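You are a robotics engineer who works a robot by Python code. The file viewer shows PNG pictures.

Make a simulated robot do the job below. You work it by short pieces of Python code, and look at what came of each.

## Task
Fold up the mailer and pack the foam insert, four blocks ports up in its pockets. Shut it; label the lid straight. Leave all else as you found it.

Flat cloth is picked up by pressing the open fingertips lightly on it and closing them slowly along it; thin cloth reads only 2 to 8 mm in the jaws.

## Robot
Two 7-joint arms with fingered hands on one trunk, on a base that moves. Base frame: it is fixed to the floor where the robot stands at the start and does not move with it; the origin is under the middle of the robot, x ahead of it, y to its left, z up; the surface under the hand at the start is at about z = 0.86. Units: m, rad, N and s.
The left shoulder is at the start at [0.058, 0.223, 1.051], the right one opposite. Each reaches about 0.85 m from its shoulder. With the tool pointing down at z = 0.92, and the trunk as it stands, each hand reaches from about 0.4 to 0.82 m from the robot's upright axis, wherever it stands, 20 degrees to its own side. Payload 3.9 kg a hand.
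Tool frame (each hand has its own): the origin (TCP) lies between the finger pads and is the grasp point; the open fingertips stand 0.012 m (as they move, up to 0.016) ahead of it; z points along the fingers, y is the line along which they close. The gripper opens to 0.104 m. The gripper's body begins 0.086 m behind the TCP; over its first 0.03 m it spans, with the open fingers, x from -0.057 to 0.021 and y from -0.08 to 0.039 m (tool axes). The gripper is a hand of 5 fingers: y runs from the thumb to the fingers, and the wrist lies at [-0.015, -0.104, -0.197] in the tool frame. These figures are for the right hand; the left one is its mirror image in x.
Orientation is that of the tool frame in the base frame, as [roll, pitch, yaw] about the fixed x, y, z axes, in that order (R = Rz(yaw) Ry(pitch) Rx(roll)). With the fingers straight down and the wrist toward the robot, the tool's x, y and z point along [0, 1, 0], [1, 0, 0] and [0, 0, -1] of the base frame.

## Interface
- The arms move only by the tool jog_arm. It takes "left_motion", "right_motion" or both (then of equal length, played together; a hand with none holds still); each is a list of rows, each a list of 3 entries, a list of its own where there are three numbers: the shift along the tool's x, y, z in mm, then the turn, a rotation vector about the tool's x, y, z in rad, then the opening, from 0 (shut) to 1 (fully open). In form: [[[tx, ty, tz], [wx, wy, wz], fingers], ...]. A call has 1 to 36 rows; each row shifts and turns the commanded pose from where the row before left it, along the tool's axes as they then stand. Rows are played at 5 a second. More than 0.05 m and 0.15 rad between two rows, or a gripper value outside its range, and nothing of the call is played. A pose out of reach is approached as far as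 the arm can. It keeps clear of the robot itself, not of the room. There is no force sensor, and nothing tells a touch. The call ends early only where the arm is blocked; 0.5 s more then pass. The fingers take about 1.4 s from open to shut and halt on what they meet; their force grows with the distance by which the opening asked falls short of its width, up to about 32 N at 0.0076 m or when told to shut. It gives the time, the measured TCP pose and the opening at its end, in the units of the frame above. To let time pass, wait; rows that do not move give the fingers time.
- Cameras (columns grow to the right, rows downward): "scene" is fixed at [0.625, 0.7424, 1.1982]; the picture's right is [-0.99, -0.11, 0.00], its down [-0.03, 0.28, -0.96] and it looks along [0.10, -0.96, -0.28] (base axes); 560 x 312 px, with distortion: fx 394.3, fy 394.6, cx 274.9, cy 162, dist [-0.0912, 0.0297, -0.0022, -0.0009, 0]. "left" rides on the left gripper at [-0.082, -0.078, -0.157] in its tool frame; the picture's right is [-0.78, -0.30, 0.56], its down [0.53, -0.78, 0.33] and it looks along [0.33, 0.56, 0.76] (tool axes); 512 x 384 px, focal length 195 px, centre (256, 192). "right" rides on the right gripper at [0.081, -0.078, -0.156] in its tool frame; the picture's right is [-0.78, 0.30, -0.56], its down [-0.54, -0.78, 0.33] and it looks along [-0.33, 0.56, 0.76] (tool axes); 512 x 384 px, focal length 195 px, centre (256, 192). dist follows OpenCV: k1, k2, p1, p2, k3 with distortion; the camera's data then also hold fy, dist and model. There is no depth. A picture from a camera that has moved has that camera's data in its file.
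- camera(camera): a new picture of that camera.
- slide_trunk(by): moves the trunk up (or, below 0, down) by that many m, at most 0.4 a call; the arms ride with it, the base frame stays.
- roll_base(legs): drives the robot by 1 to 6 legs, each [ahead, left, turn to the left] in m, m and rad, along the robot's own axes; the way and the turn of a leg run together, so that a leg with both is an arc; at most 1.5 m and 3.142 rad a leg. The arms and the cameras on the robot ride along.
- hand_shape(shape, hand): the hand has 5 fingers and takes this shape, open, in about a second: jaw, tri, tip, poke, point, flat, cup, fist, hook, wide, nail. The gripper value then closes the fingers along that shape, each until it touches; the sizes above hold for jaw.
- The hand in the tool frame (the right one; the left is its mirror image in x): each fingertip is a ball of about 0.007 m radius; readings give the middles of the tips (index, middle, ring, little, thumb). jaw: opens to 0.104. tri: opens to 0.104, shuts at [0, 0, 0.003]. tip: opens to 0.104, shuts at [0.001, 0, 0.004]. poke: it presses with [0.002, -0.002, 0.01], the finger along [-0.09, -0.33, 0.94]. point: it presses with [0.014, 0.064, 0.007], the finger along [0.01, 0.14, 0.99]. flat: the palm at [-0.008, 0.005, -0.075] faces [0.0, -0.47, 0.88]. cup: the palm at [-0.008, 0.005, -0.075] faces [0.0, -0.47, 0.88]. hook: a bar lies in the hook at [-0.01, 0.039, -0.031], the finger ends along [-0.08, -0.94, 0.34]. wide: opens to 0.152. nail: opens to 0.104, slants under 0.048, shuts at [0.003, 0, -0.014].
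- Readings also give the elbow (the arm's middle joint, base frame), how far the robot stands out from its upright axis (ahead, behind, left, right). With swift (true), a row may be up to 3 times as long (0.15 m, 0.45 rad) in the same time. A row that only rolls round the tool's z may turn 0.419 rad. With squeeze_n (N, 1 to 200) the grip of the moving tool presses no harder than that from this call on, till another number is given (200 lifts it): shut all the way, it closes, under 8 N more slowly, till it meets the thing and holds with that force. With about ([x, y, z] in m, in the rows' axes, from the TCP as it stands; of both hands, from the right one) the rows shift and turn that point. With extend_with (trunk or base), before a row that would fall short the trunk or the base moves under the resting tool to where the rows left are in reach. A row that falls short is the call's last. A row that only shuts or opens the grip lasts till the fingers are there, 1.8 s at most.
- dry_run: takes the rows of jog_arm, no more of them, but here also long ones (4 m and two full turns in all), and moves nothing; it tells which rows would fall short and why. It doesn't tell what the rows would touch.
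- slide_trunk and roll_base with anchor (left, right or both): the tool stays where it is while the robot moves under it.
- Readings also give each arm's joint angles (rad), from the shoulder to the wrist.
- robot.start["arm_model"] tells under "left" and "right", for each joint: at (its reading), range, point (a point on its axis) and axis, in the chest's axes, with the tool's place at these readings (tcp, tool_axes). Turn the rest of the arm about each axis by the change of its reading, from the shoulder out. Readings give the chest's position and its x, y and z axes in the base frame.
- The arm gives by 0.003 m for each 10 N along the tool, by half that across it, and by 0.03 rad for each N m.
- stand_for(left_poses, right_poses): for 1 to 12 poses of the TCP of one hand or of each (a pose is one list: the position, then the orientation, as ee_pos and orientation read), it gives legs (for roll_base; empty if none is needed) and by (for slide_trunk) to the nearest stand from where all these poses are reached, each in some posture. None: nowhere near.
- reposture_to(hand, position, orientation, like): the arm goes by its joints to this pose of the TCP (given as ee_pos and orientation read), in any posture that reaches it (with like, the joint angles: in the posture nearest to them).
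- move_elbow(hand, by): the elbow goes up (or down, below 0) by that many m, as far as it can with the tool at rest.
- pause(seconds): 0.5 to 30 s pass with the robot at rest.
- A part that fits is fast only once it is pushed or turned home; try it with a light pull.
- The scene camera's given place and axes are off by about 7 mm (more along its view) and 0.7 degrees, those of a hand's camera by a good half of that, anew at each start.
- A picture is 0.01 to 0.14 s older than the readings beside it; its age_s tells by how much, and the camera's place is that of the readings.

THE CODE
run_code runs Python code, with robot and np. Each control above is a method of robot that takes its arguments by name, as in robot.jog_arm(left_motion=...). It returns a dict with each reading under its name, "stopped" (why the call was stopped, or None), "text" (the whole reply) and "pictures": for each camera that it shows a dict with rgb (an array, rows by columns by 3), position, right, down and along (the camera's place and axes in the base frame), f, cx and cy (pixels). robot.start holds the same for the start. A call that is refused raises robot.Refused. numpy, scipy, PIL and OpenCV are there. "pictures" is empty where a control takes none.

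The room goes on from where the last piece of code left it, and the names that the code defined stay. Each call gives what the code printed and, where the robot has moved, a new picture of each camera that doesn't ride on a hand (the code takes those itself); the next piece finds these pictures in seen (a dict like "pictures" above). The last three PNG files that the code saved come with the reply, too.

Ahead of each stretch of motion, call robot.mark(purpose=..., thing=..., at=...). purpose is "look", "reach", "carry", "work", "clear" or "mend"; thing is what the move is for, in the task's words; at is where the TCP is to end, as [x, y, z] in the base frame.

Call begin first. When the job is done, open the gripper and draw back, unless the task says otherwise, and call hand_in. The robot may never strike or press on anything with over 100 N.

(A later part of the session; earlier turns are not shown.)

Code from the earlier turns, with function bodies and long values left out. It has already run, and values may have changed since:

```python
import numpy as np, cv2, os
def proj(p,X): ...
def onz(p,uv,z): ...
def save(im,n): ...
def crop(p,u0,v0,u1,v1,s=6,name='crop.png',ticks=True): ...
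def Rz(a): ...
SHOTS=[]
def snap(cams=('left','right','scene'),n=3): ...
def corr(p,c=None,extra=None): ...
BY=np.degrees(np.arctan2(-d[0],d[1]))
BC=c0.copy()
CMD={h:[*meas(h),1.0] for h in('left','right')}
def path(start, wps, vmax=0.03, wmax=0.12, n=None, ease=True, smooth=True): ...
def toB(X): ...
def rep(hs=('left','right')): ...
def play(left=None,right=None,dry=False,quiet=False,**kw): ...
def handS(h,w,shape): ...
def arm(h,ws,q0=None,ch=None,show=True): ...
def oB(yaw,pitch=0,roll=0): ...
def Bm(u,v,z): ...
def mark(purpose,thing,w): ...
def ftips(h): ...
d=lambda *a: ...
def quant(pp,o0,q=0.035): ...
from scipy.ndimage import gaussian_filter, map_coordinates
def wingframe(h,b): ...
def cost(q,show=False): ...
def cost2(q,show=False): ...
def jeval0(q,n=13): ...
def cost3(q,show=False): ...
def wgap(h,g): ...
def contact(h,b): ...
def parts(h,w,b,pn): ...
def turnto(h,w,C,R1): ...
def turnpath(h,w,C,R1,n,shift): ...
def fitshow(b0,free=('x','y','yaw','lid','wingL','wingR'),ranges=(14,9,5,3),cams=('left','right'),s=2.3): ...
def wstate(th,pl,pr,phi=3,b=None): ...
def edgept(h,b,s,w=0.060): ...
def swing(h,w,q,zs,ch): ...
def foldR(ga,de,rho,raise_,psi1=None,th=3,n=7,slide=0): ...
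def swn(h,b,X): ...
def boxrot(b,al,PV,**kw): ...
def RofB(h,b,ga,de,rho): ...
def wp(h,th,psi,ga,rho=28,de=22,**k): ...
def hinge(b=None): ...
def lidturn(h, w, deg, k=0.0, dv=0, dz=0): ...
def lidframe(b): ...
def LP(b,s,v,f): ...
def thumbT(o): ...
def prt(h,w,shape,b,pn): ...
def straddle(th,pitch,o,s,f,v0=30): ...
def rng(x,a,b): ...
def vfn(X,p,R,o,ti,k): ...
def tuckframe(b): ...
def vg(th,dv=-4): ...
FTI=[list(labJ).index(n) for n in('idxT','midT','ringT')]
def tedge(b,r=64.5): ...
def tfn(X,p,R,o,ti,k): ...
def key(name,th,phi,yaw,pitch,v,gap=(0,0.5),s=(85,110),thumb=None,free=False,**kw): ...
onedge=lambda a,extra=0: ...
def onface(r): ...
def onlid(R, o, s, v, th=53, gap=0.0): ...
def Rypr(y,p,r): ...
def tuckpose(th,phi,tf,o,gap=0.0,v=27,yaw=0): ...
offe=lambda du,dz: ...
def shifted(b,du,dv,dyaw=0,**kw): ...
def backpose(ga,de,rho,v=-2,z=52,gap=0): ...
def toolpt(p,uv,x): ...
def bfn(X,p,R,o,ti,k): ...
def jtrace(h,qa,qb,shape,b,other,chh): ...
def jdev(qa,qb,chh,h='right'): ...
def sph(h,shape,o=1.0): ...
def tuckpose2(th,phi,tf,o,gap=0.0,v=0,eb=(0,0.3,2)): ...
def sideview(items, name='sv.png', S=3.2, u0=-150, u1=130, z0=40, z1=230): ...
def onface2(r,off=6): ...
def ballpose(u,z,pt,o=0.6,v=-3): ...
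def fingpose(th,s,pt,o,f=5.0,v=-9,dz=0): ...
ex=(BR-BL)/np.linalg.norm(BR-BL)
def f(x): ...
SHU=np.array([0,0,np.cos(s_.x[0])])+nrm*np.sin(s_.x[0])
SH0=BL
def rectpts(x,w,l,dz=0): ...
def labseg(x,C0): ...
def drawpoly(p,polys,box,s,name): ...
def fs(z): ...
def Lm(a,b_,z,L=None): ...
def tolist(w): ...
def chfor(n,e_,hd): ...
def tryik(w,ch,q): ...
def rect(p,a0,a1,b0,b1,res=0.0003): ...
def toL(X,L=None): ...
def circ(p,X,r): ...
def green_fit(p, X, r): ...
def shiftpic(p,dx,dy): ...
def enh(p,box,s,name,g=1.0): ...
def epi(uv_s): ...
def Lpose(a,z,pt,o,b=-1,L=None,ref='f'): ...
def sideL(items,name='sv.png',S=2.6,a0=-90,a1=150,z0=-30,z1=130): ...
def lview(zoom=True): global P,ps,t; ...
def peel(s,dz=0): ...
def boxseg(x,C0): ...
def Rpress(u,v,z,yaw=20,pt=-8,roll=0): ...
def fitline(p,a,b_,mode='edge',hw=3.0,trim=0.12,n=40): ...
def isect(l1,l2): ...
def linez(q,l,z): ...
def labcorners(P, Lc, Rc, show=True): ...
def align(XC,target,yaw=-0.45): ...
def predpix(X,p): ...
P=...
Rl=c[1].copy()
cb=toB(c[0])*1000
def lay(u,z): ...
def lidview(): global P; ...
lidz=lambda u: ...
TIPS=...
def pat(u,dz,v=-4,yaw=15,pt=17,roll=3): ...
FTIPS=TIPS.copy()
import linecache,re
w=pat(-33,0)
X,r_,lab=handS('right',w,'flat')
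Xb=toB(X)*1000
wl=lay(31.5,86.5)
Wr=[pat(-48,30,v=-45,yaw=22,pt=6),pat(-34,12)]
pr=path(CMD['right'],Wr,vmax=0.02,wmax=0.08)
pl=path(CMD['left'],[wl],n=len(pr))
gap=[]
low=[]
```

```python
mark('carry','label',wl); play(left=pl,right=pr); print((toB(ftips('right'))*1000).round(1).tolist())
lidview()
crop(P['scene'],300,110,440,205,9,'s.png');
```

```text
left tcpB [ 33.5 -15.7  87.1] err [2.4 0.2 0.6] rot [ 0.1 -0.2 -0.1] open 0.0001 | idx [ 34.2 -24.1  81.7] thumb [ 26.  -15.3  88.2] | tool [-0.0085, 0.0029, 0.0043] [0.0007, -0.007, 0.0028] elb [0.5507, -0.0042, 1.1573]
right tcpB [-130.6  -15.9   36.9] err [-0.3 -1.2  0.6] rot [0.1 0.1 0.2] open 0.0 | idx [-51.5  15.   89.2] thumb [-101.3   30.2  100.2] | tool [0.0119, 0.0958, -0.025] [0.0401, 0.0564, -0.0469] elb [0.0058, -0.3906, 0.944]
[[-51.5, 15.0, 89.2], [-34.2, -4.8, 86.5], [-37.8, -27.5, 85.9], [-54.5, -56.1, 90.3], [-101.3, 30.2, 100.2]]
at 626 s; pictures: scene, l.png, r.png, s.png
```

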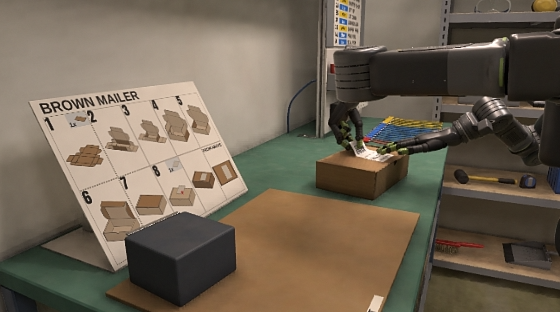

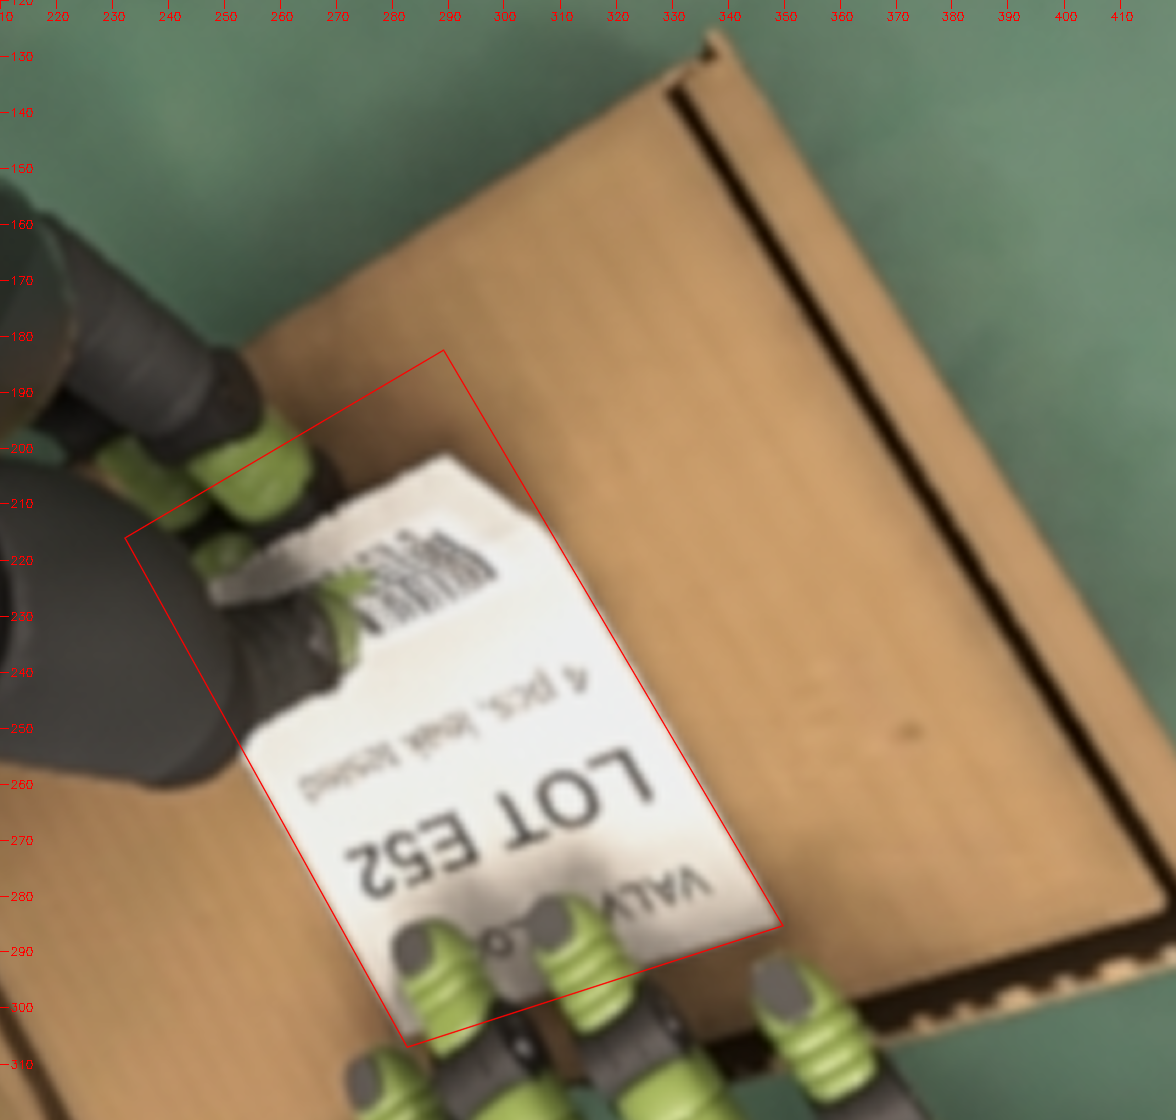

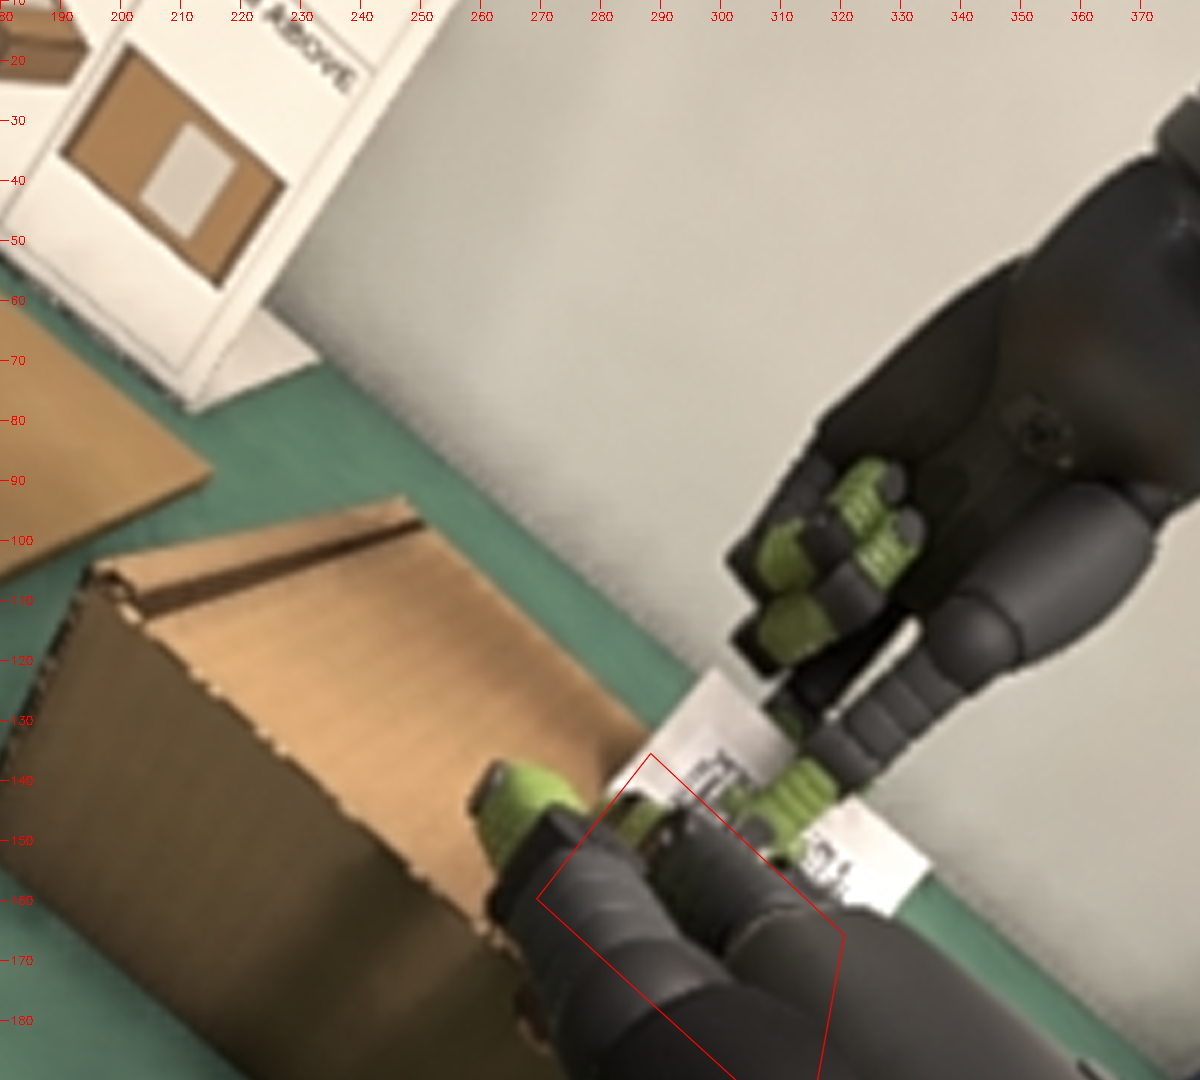

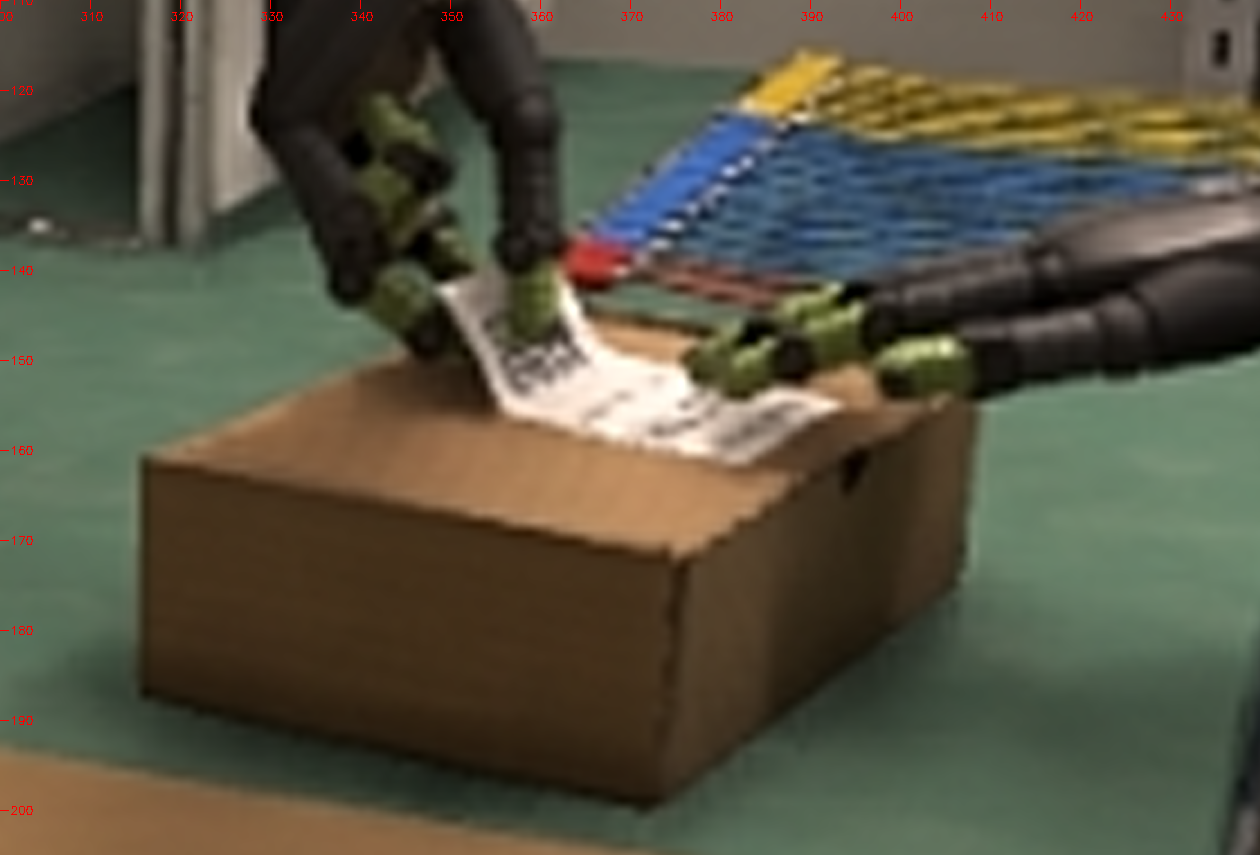

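```python
pL=P['left']; ql=corr(pL)
def lidline(p,a,b_,mode='edge',dz=0.3,**k):
    q=corr(p); l=fitline(p,*predpix([Bm(*a,lidz(a[0])),Bm(*b_,lidz(b_[0]))],p),mode,**k); X=[]
    for uv,u0 in zip(l[:2],(a[0],b_[0])): X.append(toB(onz(q,uv,0.8625+(lidz(u0)+dz)/1000))[0]*1000)
    X=np.array(X); dd=X[1]-X[0]; return X[:,:2].round(1).tolist(),float(round((np.degrees(np.arctan2(dd[1],dd[0]))+45)%90-45,2)),float(round(l[2],2))
e1=lidline(pL,(-45,-57),(15,-57.5)); e2=lidline(pL,(-35,19),(5,19)); g=lidline(pL,(-70,-107.5),(70,-109),'dark',hw=4)
print(e1,e2,g,sep='\n')
if abs(e1[1]-g[1])<1.3:
    w=pat(-30,-8.5,v=-3.5)
    pr=path(CMD['right'],[pat(-30.5,2,v=-3.5),w],vmax=0.006); pr+=[pr[-1]]*2
    r=play(right=pr,dry=True)
    if 'every row' in r['text']:
        mark('work','label',w); play(right=pr); print((toB(ftips('right'))*1000).round(1).tolist()); lidview(); crop(P['scene'],300,110,440,205,9,'s.png')
```

```text
([[-44.9, -57.0], [15.0, -57.6]], -0.56, 0.05)
([[-34.9, 18.8], [5.0, 19.3]], 0.7, 0.05)
([[-68.9, -111.1], [69.9, -112.0]], -0.35, 0.03)
7 rows: ['every row is in reach']
right tcpB [-126.2  -15.3   19.5] err [ 0.1 -1.1  3.6] rot [-0.4 -0.9  0.2] open 0.0 | idx [-48.2  15.6  73.4] thumb [-98.1  30.7  83.4] | tool [0.0119, 0.0958, -0.025] [0.0401, 0.0564, -0.0469] elb [-0.0048, -0.3893, 0.94]
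[[-48.2, 15.6, 73.4], [-29.7, -3.1, 72.9], [-33.4, -26.7, 72.5], [-51.1, -55.5, 74.3], [-98.1, 30.7, 83.4]]
at 628 s; pictures: scene, l.png, r.png, s.png
```

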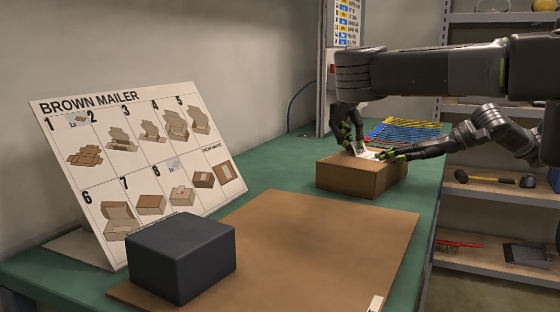

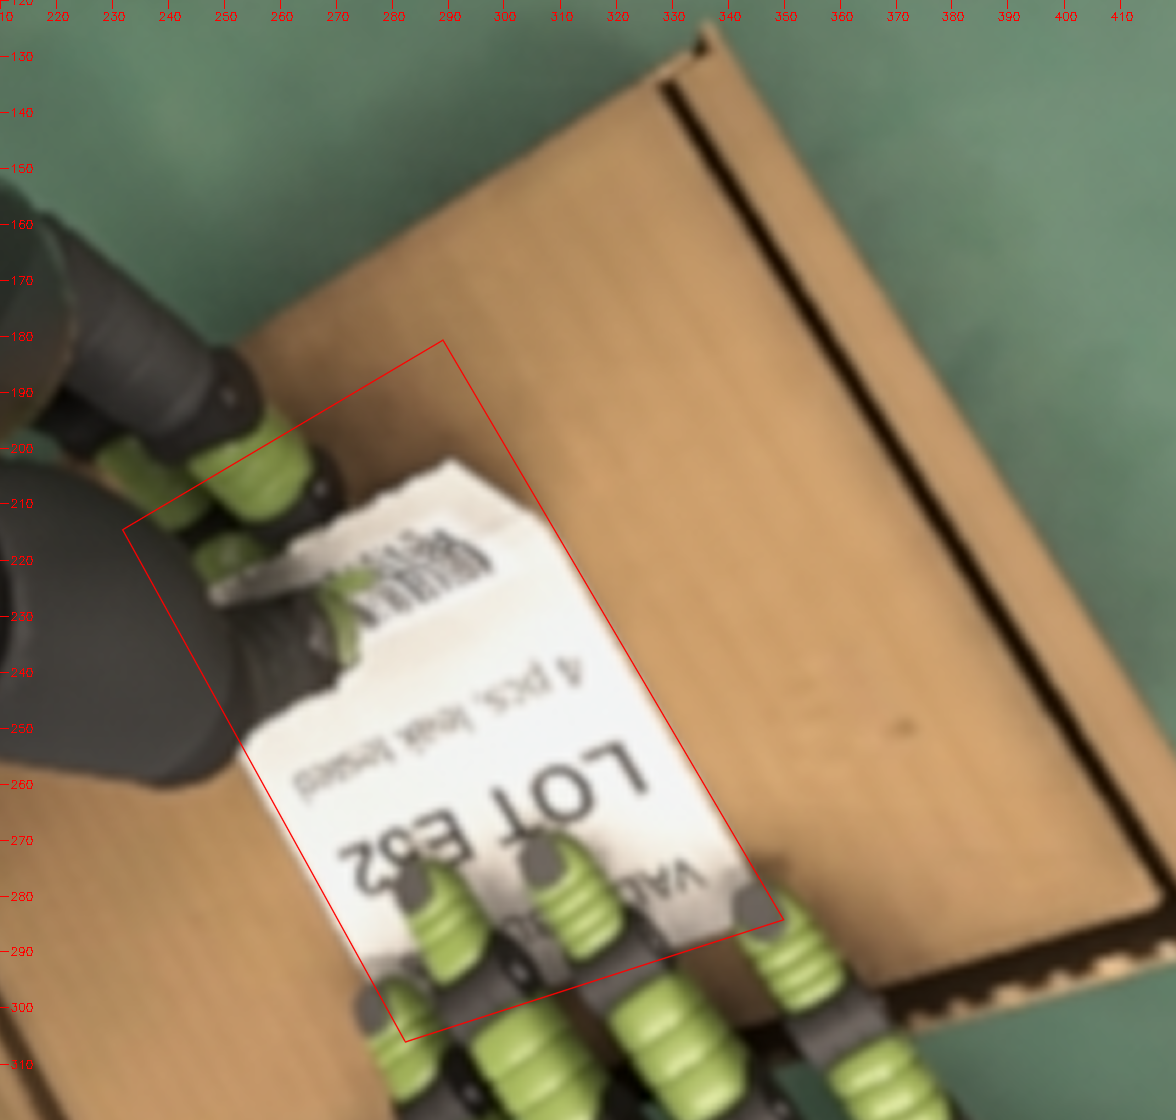

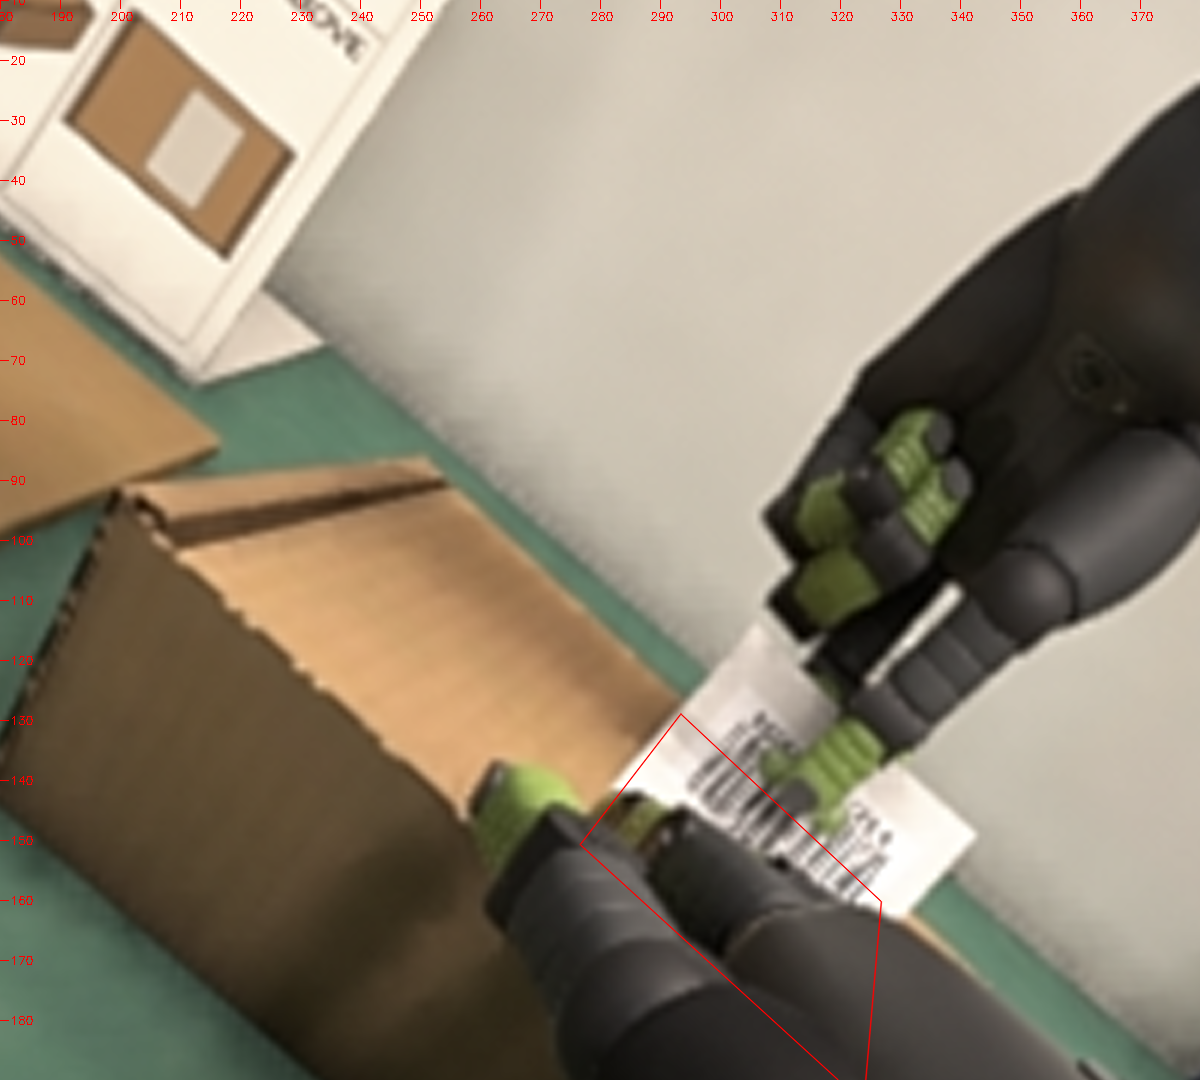

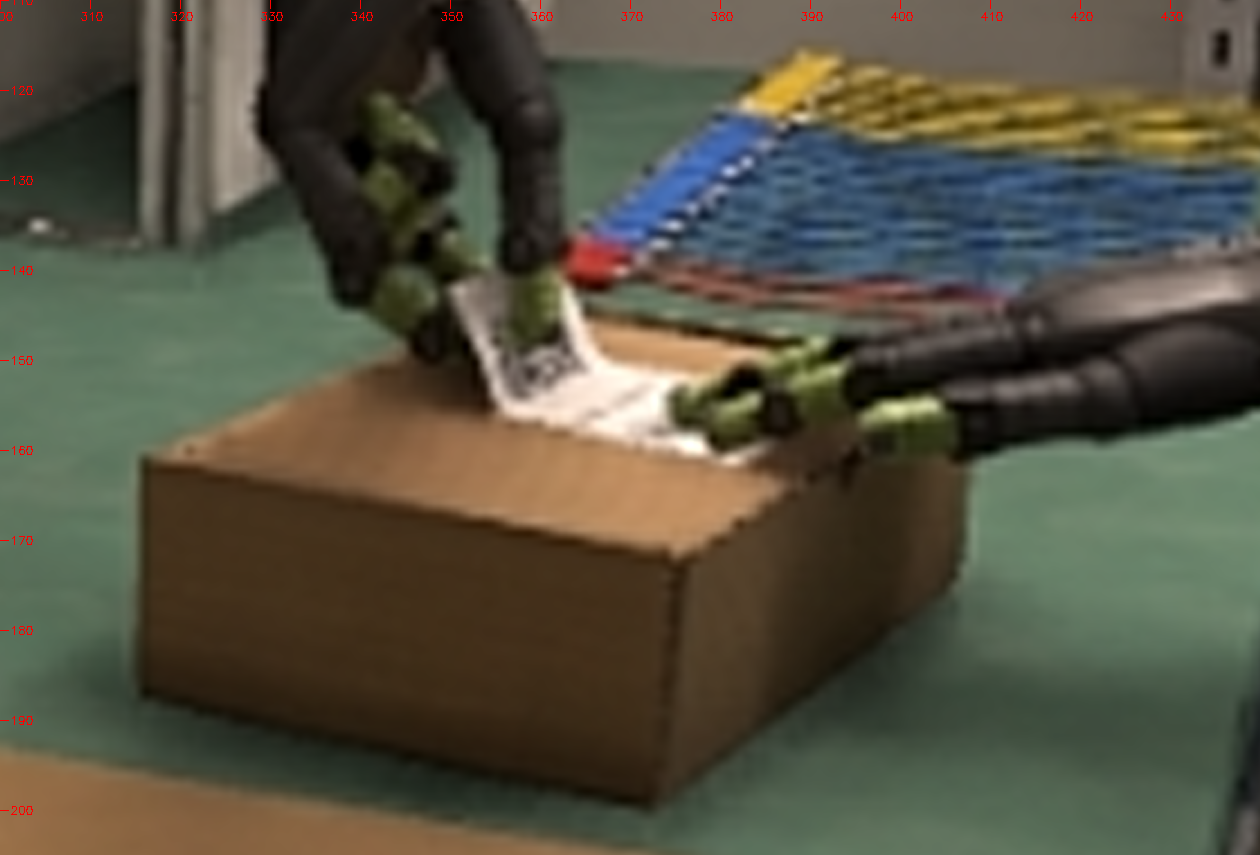

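```python
def Fpose(u,z,o,R=None,v=None):
    R=Rl if R is None else R; C=sph('left','tri',o)[0]; f_=C[FTI[:2]].mean(0)*[0,1,1]; return (Bm(u,cb[1] if v is None else v,z)-R@f_,R,o)
print((toB(CMD['left'][0])*1000).round(1),(toB(Fpose(36,81,0)[0])*1000).round(1))
W=[Fpose(44,81.5,0.12),Fpose(56,82,0.3),Fpose(72,83,0.42),Fpose(78,100,0.5)]
pa=quant(path(CMD['left'],W,vmax=0.008),0.0,q=0.04)
REST=(Bm(15,115,195),oB(0,-18),0.8)
pb_=path(pa[-1],[(pa[-1][0]+d(0,30,45),Rl,0.6),REST],vmax=0.025); pl=quant(pa+pb_,0.0,q=0.04); print(len(pl),[round(w[2],2) for w in pl])
XR,rR,_=handS('right',CMD['right'],'flat')
print([int(((np.linalg.norm(handS('left',a,'tri')[0][:,None]-XR[None],axis=-1)-handS('left',a,'tri')[1][:,None]-rR[None]).min()*1000)) for a in pl])
print([int((toB(handS('left',a,'tri')[0])[:,2]-handS('left',a,'tri')[1]).min()*1000) for a in pl])
r=play(left=pl,dry=True)
if 'every row' in r['text']:
    mark('clear','label',REST); play(left=pl); P=snap(n=6)
    tg=[np.array([Bm(-57,19,68),Bm(-57.6,-57,68),Bm(56.4,-57.9,69.5),Bm(57,18.1,69.5)])]
    drawpoly(P['left'],tg,(240,60,460,260),5.5,'l.png'); crop(P['scene'],300,110,440,205,9,'s.png')
```

```text
[ 31.1 -15.9  86.5] [ 31.9 -16.7  88. ]
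17 [0.05, 0.17, 0.3, 0.38, 0.43, 0.43, 0.5, 0.5, 0.5, 0.55, 0.59, 0.59, 0.67, 0.67, 0.75, 0.8, 0.8]
[45, 47, 49, 55, 59, 64, 70, 72, 78, 95, 109, 118, 126, 133, 142, 147, 149]
[73, 74, 74, 75, 77, 83, 89, 92, 100, 118, 133, 144, 152, 160, 165, 168, 169]
17 rows: ['every row is in reach']
left tcpB [ 15.9 115.1 194.7] err [ 0.9  0.1 -0.3] rot [-0.3 -0.1  0.2] open 0.0827 | idx [ 61.1 105.3 176.1] thumb [-32.1 114.7 206.8] | tool [-0.0099, 0.0487, 0.004] [-0.0003, -0.0494, 0.0031] elb [0.5984, 0.1311, 1.2085]
at 631 s; pictures: scene, l.png, s.png
```

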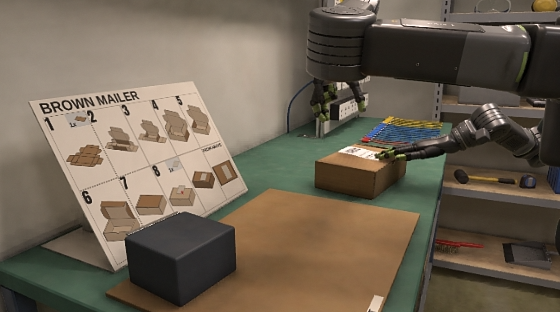

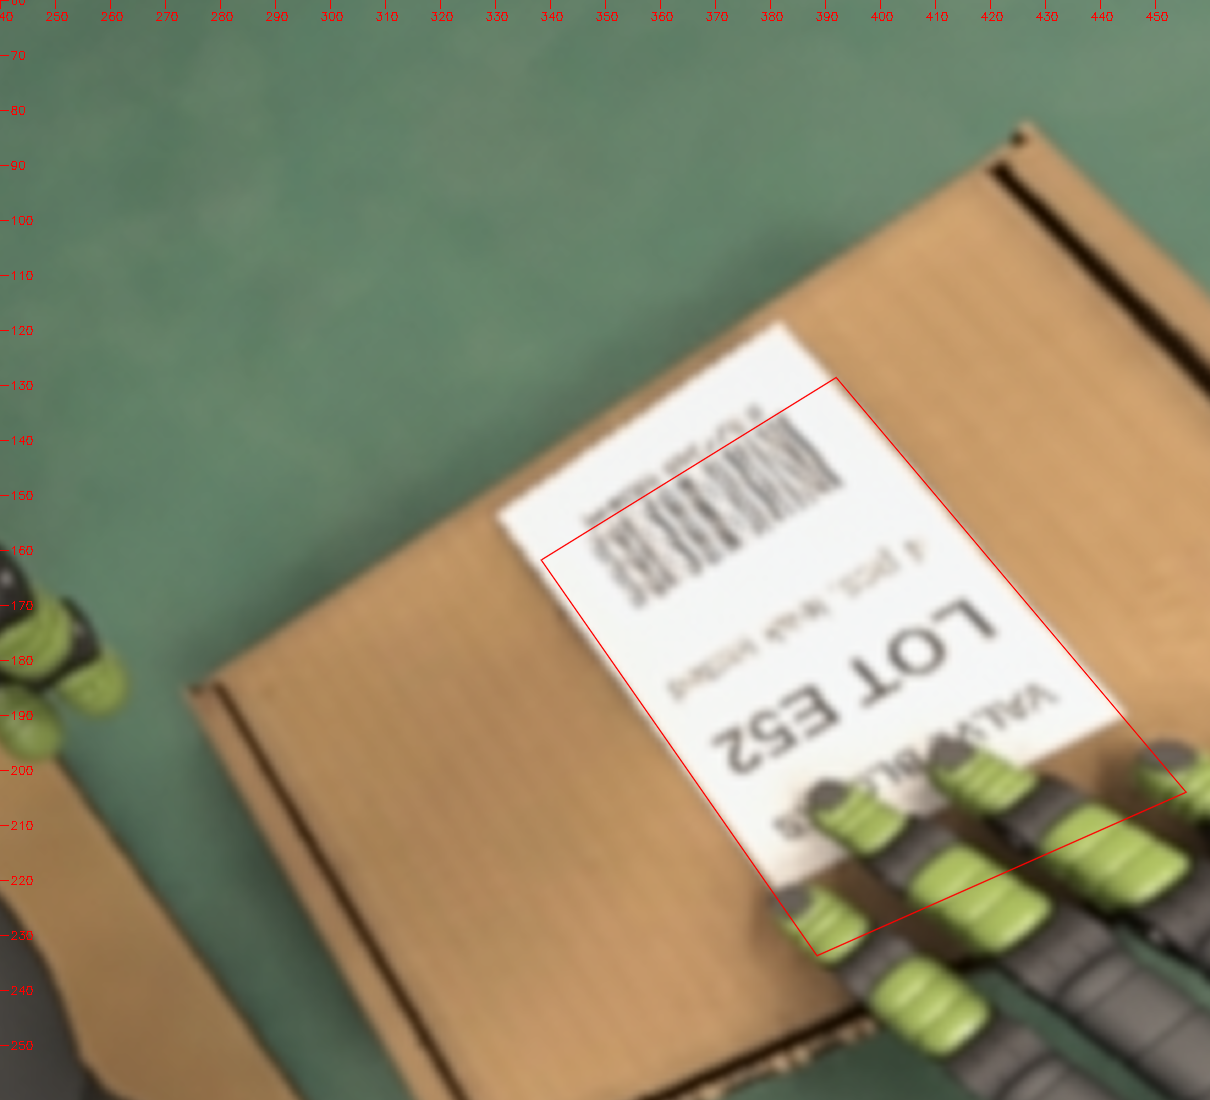

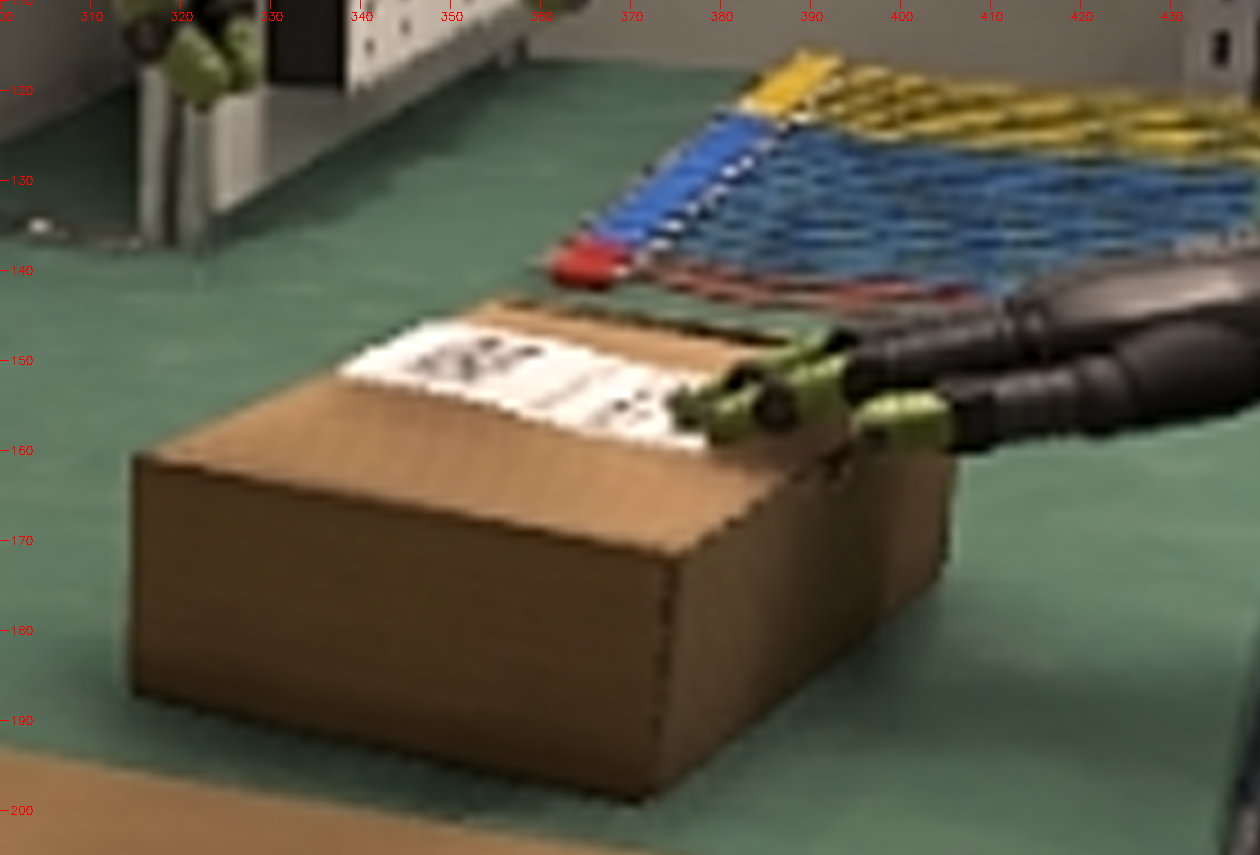

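```python
rep(['right']); print((toB(ftips('right'))*1000).round(1).tolist())
def topview(p,name='pv.png',z=68.3,u0=-100,u1=100,v0=-135,v1=135,S=4.6,grid=True):
    U,V=np.meshgrid(np.arange(u1,u0,-1/S),np.arange(v1,v0,-1/S),indexing='ij')
    X=BC+np.stack([U,V,lidz(U)+0.2],-1).reshape(-1,3)/1000@Rz(BY).T
    uv=proj(corr(p),X).reshape(U.shape+(2,)).astype(np.float32); im=cv2.remap(p['rgb'],uv[...,0],uv[...,1],cv2.INTER_CUBIC)
    if grid:
        for g in range(-140,141,20):
            if u0<g<u1: y=int((u1-g)*S); cv2.line(im,(0,y),(14,y),(255,0,0),1); cv2.putText(im,str(g),(16,y+4),0,0.45,(255,0,0),1)
            if v0<g<v1: x=int((v1-g)*S); cv2.line(im,(x,0),(x,14),(255,0,0),1); cv2.putText(im,str(g),(x-12,28),0,0.45,(255,0,0),1)
    save(im,name)
topview(P['left'])
pL=P['left']
for nm,a,b_,m in(('far',(73,19),(73,-55),'edge'),('right',(-35,-57),(70,-57),'edge'),('left',(-35,20),(70,20),'edge'),('back',(81,100),(81,-100),'edge'),('grooveR',(0,-110),(75,-110),'dark'),('grooveL',(-65,110),(75,110),'dark'),('front groove',(-71,100),(-71,35),'dark')):
    print(nm,lidline(pL,a,b_,m,hw=2.5))
```

```text
right tcpB [-126.3  -15.5   19.3] err [-0.  -1.3  3.4] rot [-0.6 -1.3 -0.1] open 0.0 | idx [-48.5  14.9  73.8] thumb [-98.5  30.2  83.5] | tool [0.0119, 0.0958, -0.025] [0.0401, 0.0564, -0.0469] elb [-0.0071, -0.3904, 0.9418]
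[[-48.5, 14.9, 73.8], [-31.4, -4.2, 71.4], [-35.8, -28.3, 71.4], [-51.9, -56.2, 74.6], [-98.5, 30.2, 83.5]]
far ([[74.1, 19.0], [76.1, -55.3]], 1.52, 0.05)
right ([[-34.7, -57.9], [69.9, -57.0]], 0.5, 0.11)
left ([[-34.7, 18.2], [69.9, 20.6]], 1.31, 0.05)
back ([[80.3, 99.9], [80.9, -99.9]], 0.17, 0.04)
grooveR ([[-0.5, -108.3], [74.4, -107.8]], 0.39, 0.04)
grooveL ([[-64.9, 109.0], [74.9, 109.6]], 0.27, 0.0)
front groove ([[-72.1, 100.1], [-71.7, 35.1]], 0.36, 0.04)
at 631 s; pictures: pv.png
```

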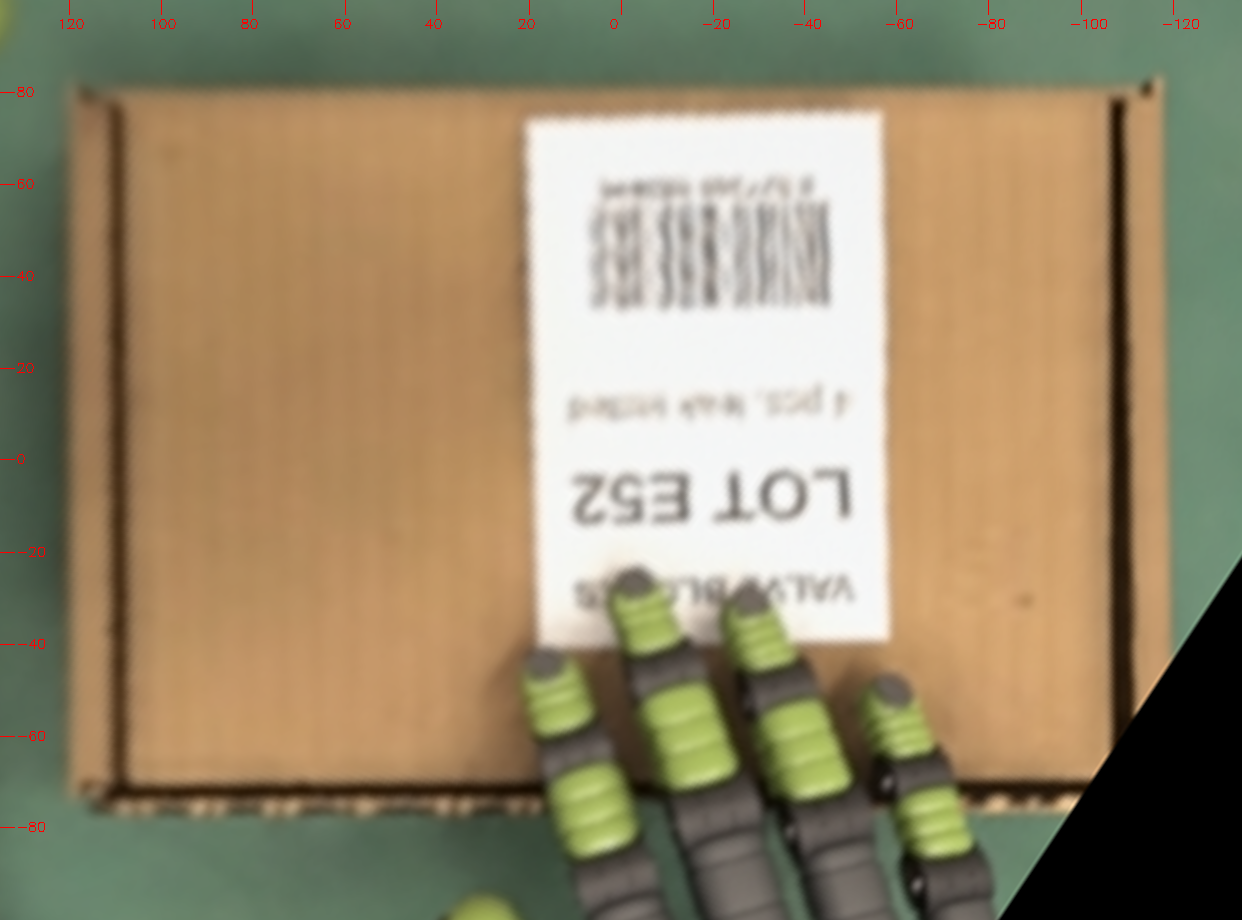

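```python
W=[pat(-30.5,-2,v=-3.5),pat(-45.5,-2,v=-3.3,yaw=14.5)]
pr=[pat(-30,-5,v=-3.5)]+[W[0]]*2+path(W[0],[W[1]],vmax=0.004)
r=play(right=pr,dry=True)
def labmeas(du=0,ub=80.6):
    pL=P['left']; o={}
    for nm,a,b_,m in(('far',(75+du,17),(75+du,-55),'edge'),('right',(-30+du,-57.5),(70+du,-57),'edge'),('left',(-30+du,18.5),(70+du,20),'edge'),('back',(ub,100),(ub,-100),'edge'),('grooveR',(0,-108.3),(75,-108),'dark'),('grooveL',(-65,109),(75,109.6),'dark'),('front groove',(ub-152.5,100),(ub-152.5,35),'dark')):
        o[nm]=lidline(pL,a,b_,m,hw=2.5); print(nm,o[nm])
    return o
if 'every row' in r['text']:
    mark('mend','label',W[-1]); play(right=pr); print((toB(ftips('right'))*1000).round(1).tolist())
    P=snap(n=6); topview(P['left']); crop(P['scene'],300,110,440,205,9,'s.png')
```

```text
9 rows: ['every row is in reach']
right tcpB [-141.7  -13.7   23.8] err [ 0.2 -0.5  1.7] rot [-0.4 -0.1  0. ] open 0.0 | idx [-62.7  16.5  76.5] thumb [-112.3   32.3   87.1] | tool [0.0119, 0.0958, -0.025] [0.0401, 0.0564, -0.0469] elb [-0.0051, -0.386, 0.9398]
[[-62.7, 16.5, 76.5], [-46.2, -3.3, 72.0], [-49.7, -27.1, 74.1], [-66.5, -54.6, 77.9], [-112.3, 32.3, 87.1]]
at 634 s; pictures: scene, pv.png, s.png
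```

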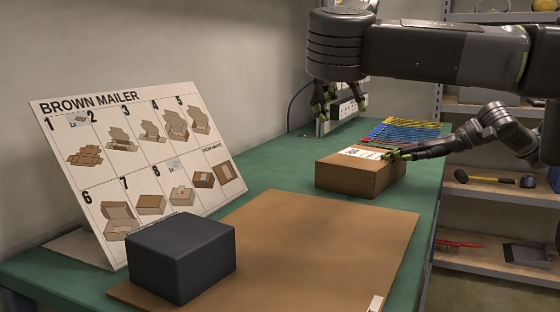

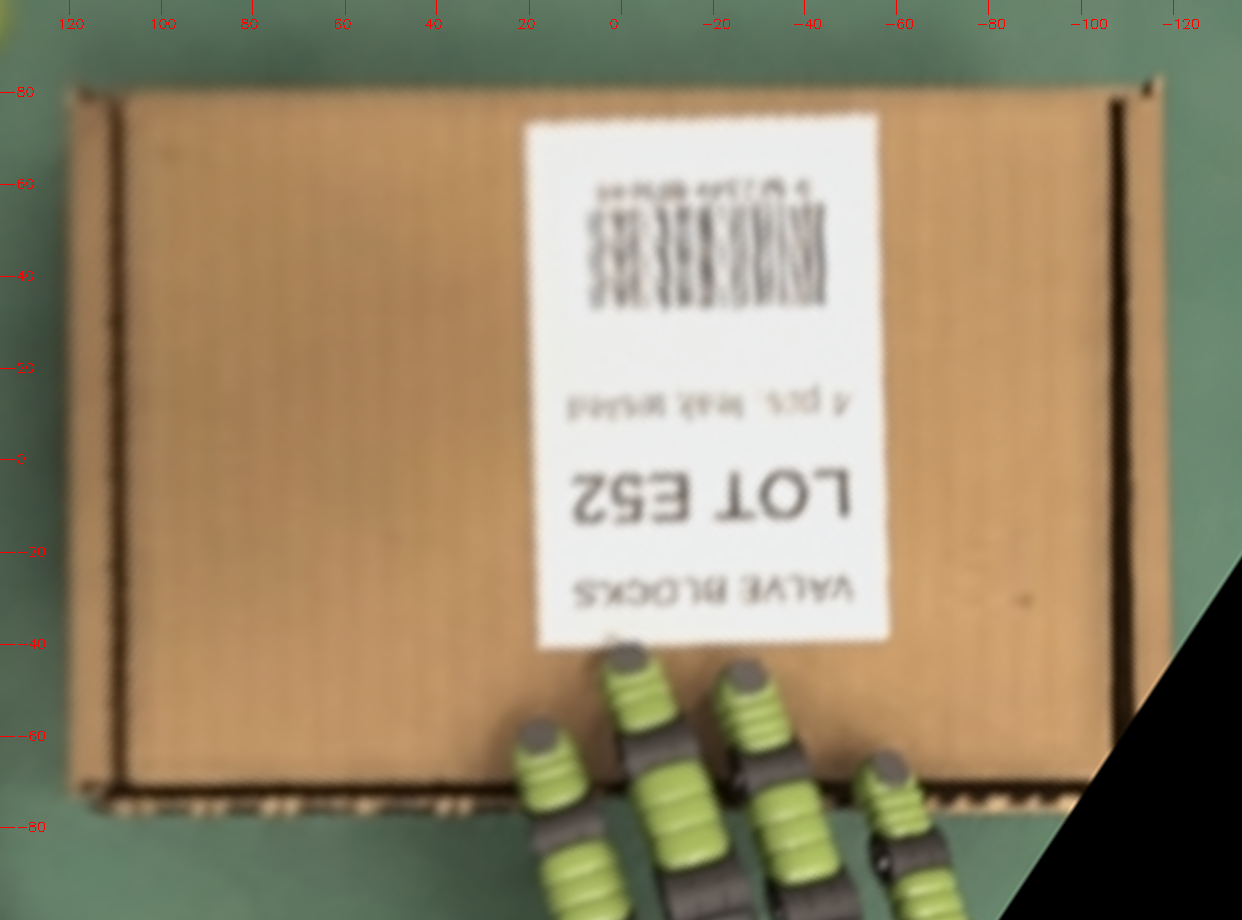

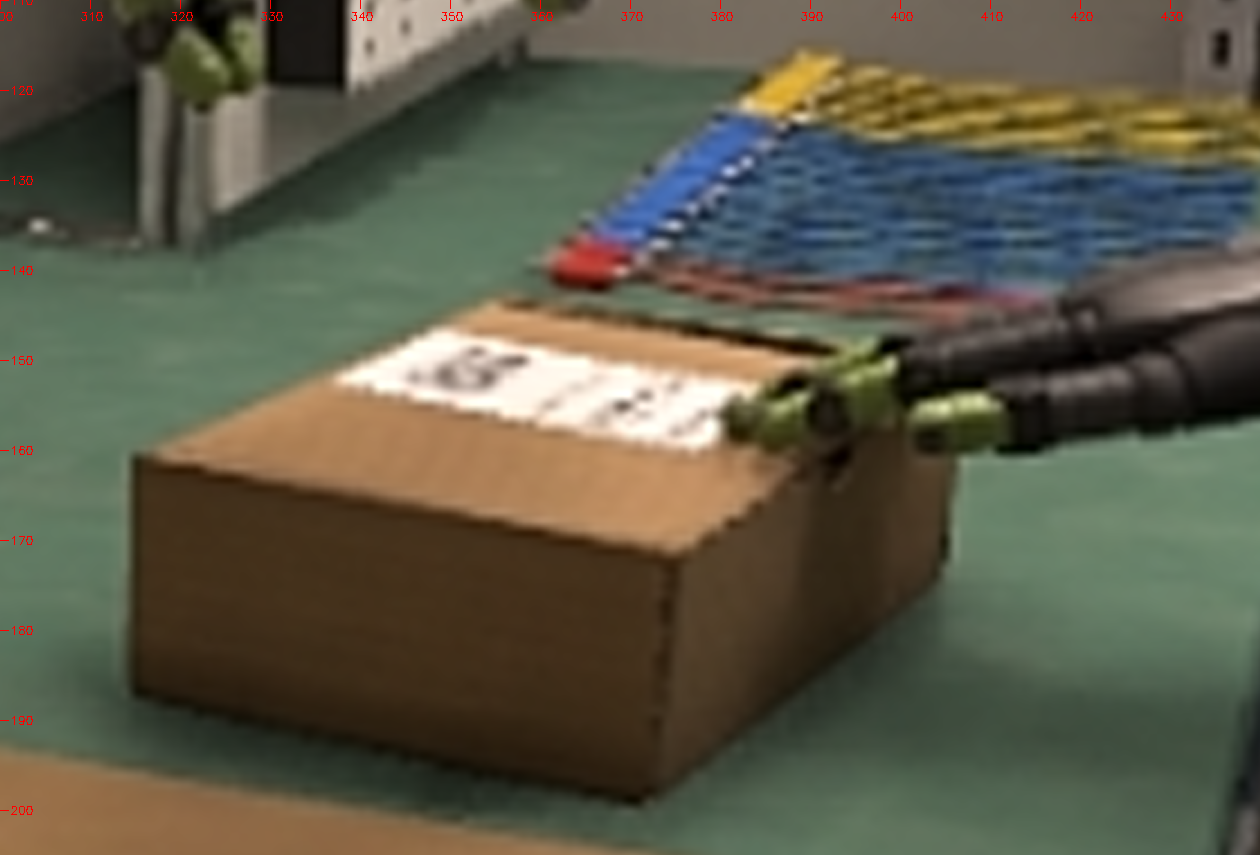

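```python
o=labmeas(0)
crop(P['left'],370,180,460,245,13,'l.png')
# the sheet's own margins
p=SHOTS[156]['left']; A=np.arange(0.0,0.15,0.0001); prof=[]
for a_ in np.arange(0.365,0.383,0.001):
    X=SH0+a_*ex+A[:,None]*SHU; uv=proj(corr(p),X); prof.append(map_coordinates(p['rgb'][...,2].astype(float),[uv[:,1],uv[:,0]],order=3))
g=np.gradient(np.mean(prof,0)); from scipy.signal import find_peaks
pk,_=find_peaks(np.abs(g),height=np.abs(g).max()*0.35); print((A[pk]*1000).round(1),g[pk].round(1))
RL_=oB(0,0); CL=sph('left','tri',0.8)[0]
def hold(dz): return (Bm(3,78,lidz(3)+7.5+3.3+dz),RL_,0.8)
def two(u,dz): return Rpress(u,-8,lidz(u)+7+dz,yaw=15,pt=7,roll=5)
for w in (two(-21,0),two(-36,-9)):
    print((toB(w[0]+FTIPS@w[1].T)*1000).round(1).tolist())
    XL,rL,ll=handS('left',hold(-4),'tri'); XR,rR,lr=handS('right',w,'flat'); D_=np.linalg.norm(XL[:,None]-XR[None],axis=-1)-rL[:,None]-rR[None]; i=np.unravel_index(D_.argmin(),D_.shape); print('gap',int(D_.min()*1000),ll[i[0]],lr[i[1]])
```

```text
far ([[73.6, 17.1], [75.3, -54.9]], 1.33, 0.05)
right ([[-29.8, -58.0], [69.7, -55.6]], 1.36, 0.05)
left ([[-29.9, 18.3], [69.9, 20.9]], 1.5, 0.0)
back ([[80.4, 99.9], [80.8, -99.9]], 0.11, 0.02)
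grooveR ([[0.0, -108.3], [74.9, -107.8]], 0.35, 0.05)
grooveL ([[-65.0, 109.0], [74.9, 109.7]], 0.29, 0.05)
front groove ([[-72.0, 100.0], [-71.7, 35.0]], 0.24, 0.04)
[ 40.1  46.8  80.9  87.8 126.6 134.1 137.7 140.2] [-4.4  2.5 -3.   5.  -2.7  2.6 -2.5  2.4]
[[-37.8, 11.7, 79.9], [-21.0, -8.0, 74.4], [-24.4, -30.8, 74.7], [-39.8, -59.4, 82.2], [-85.0, 26.6, 99.2]]
gap 46 th thT
[[-52.8, 11.7, 70.5], [-36.0, -8.0, 65.1], [-39.4, -30.8, 65.4], [-54.8, -59.4, 72.9], [-100.0, 26.6, 89.9]]
gap 50 th idxT
at 634 s; pictures: l.png
```

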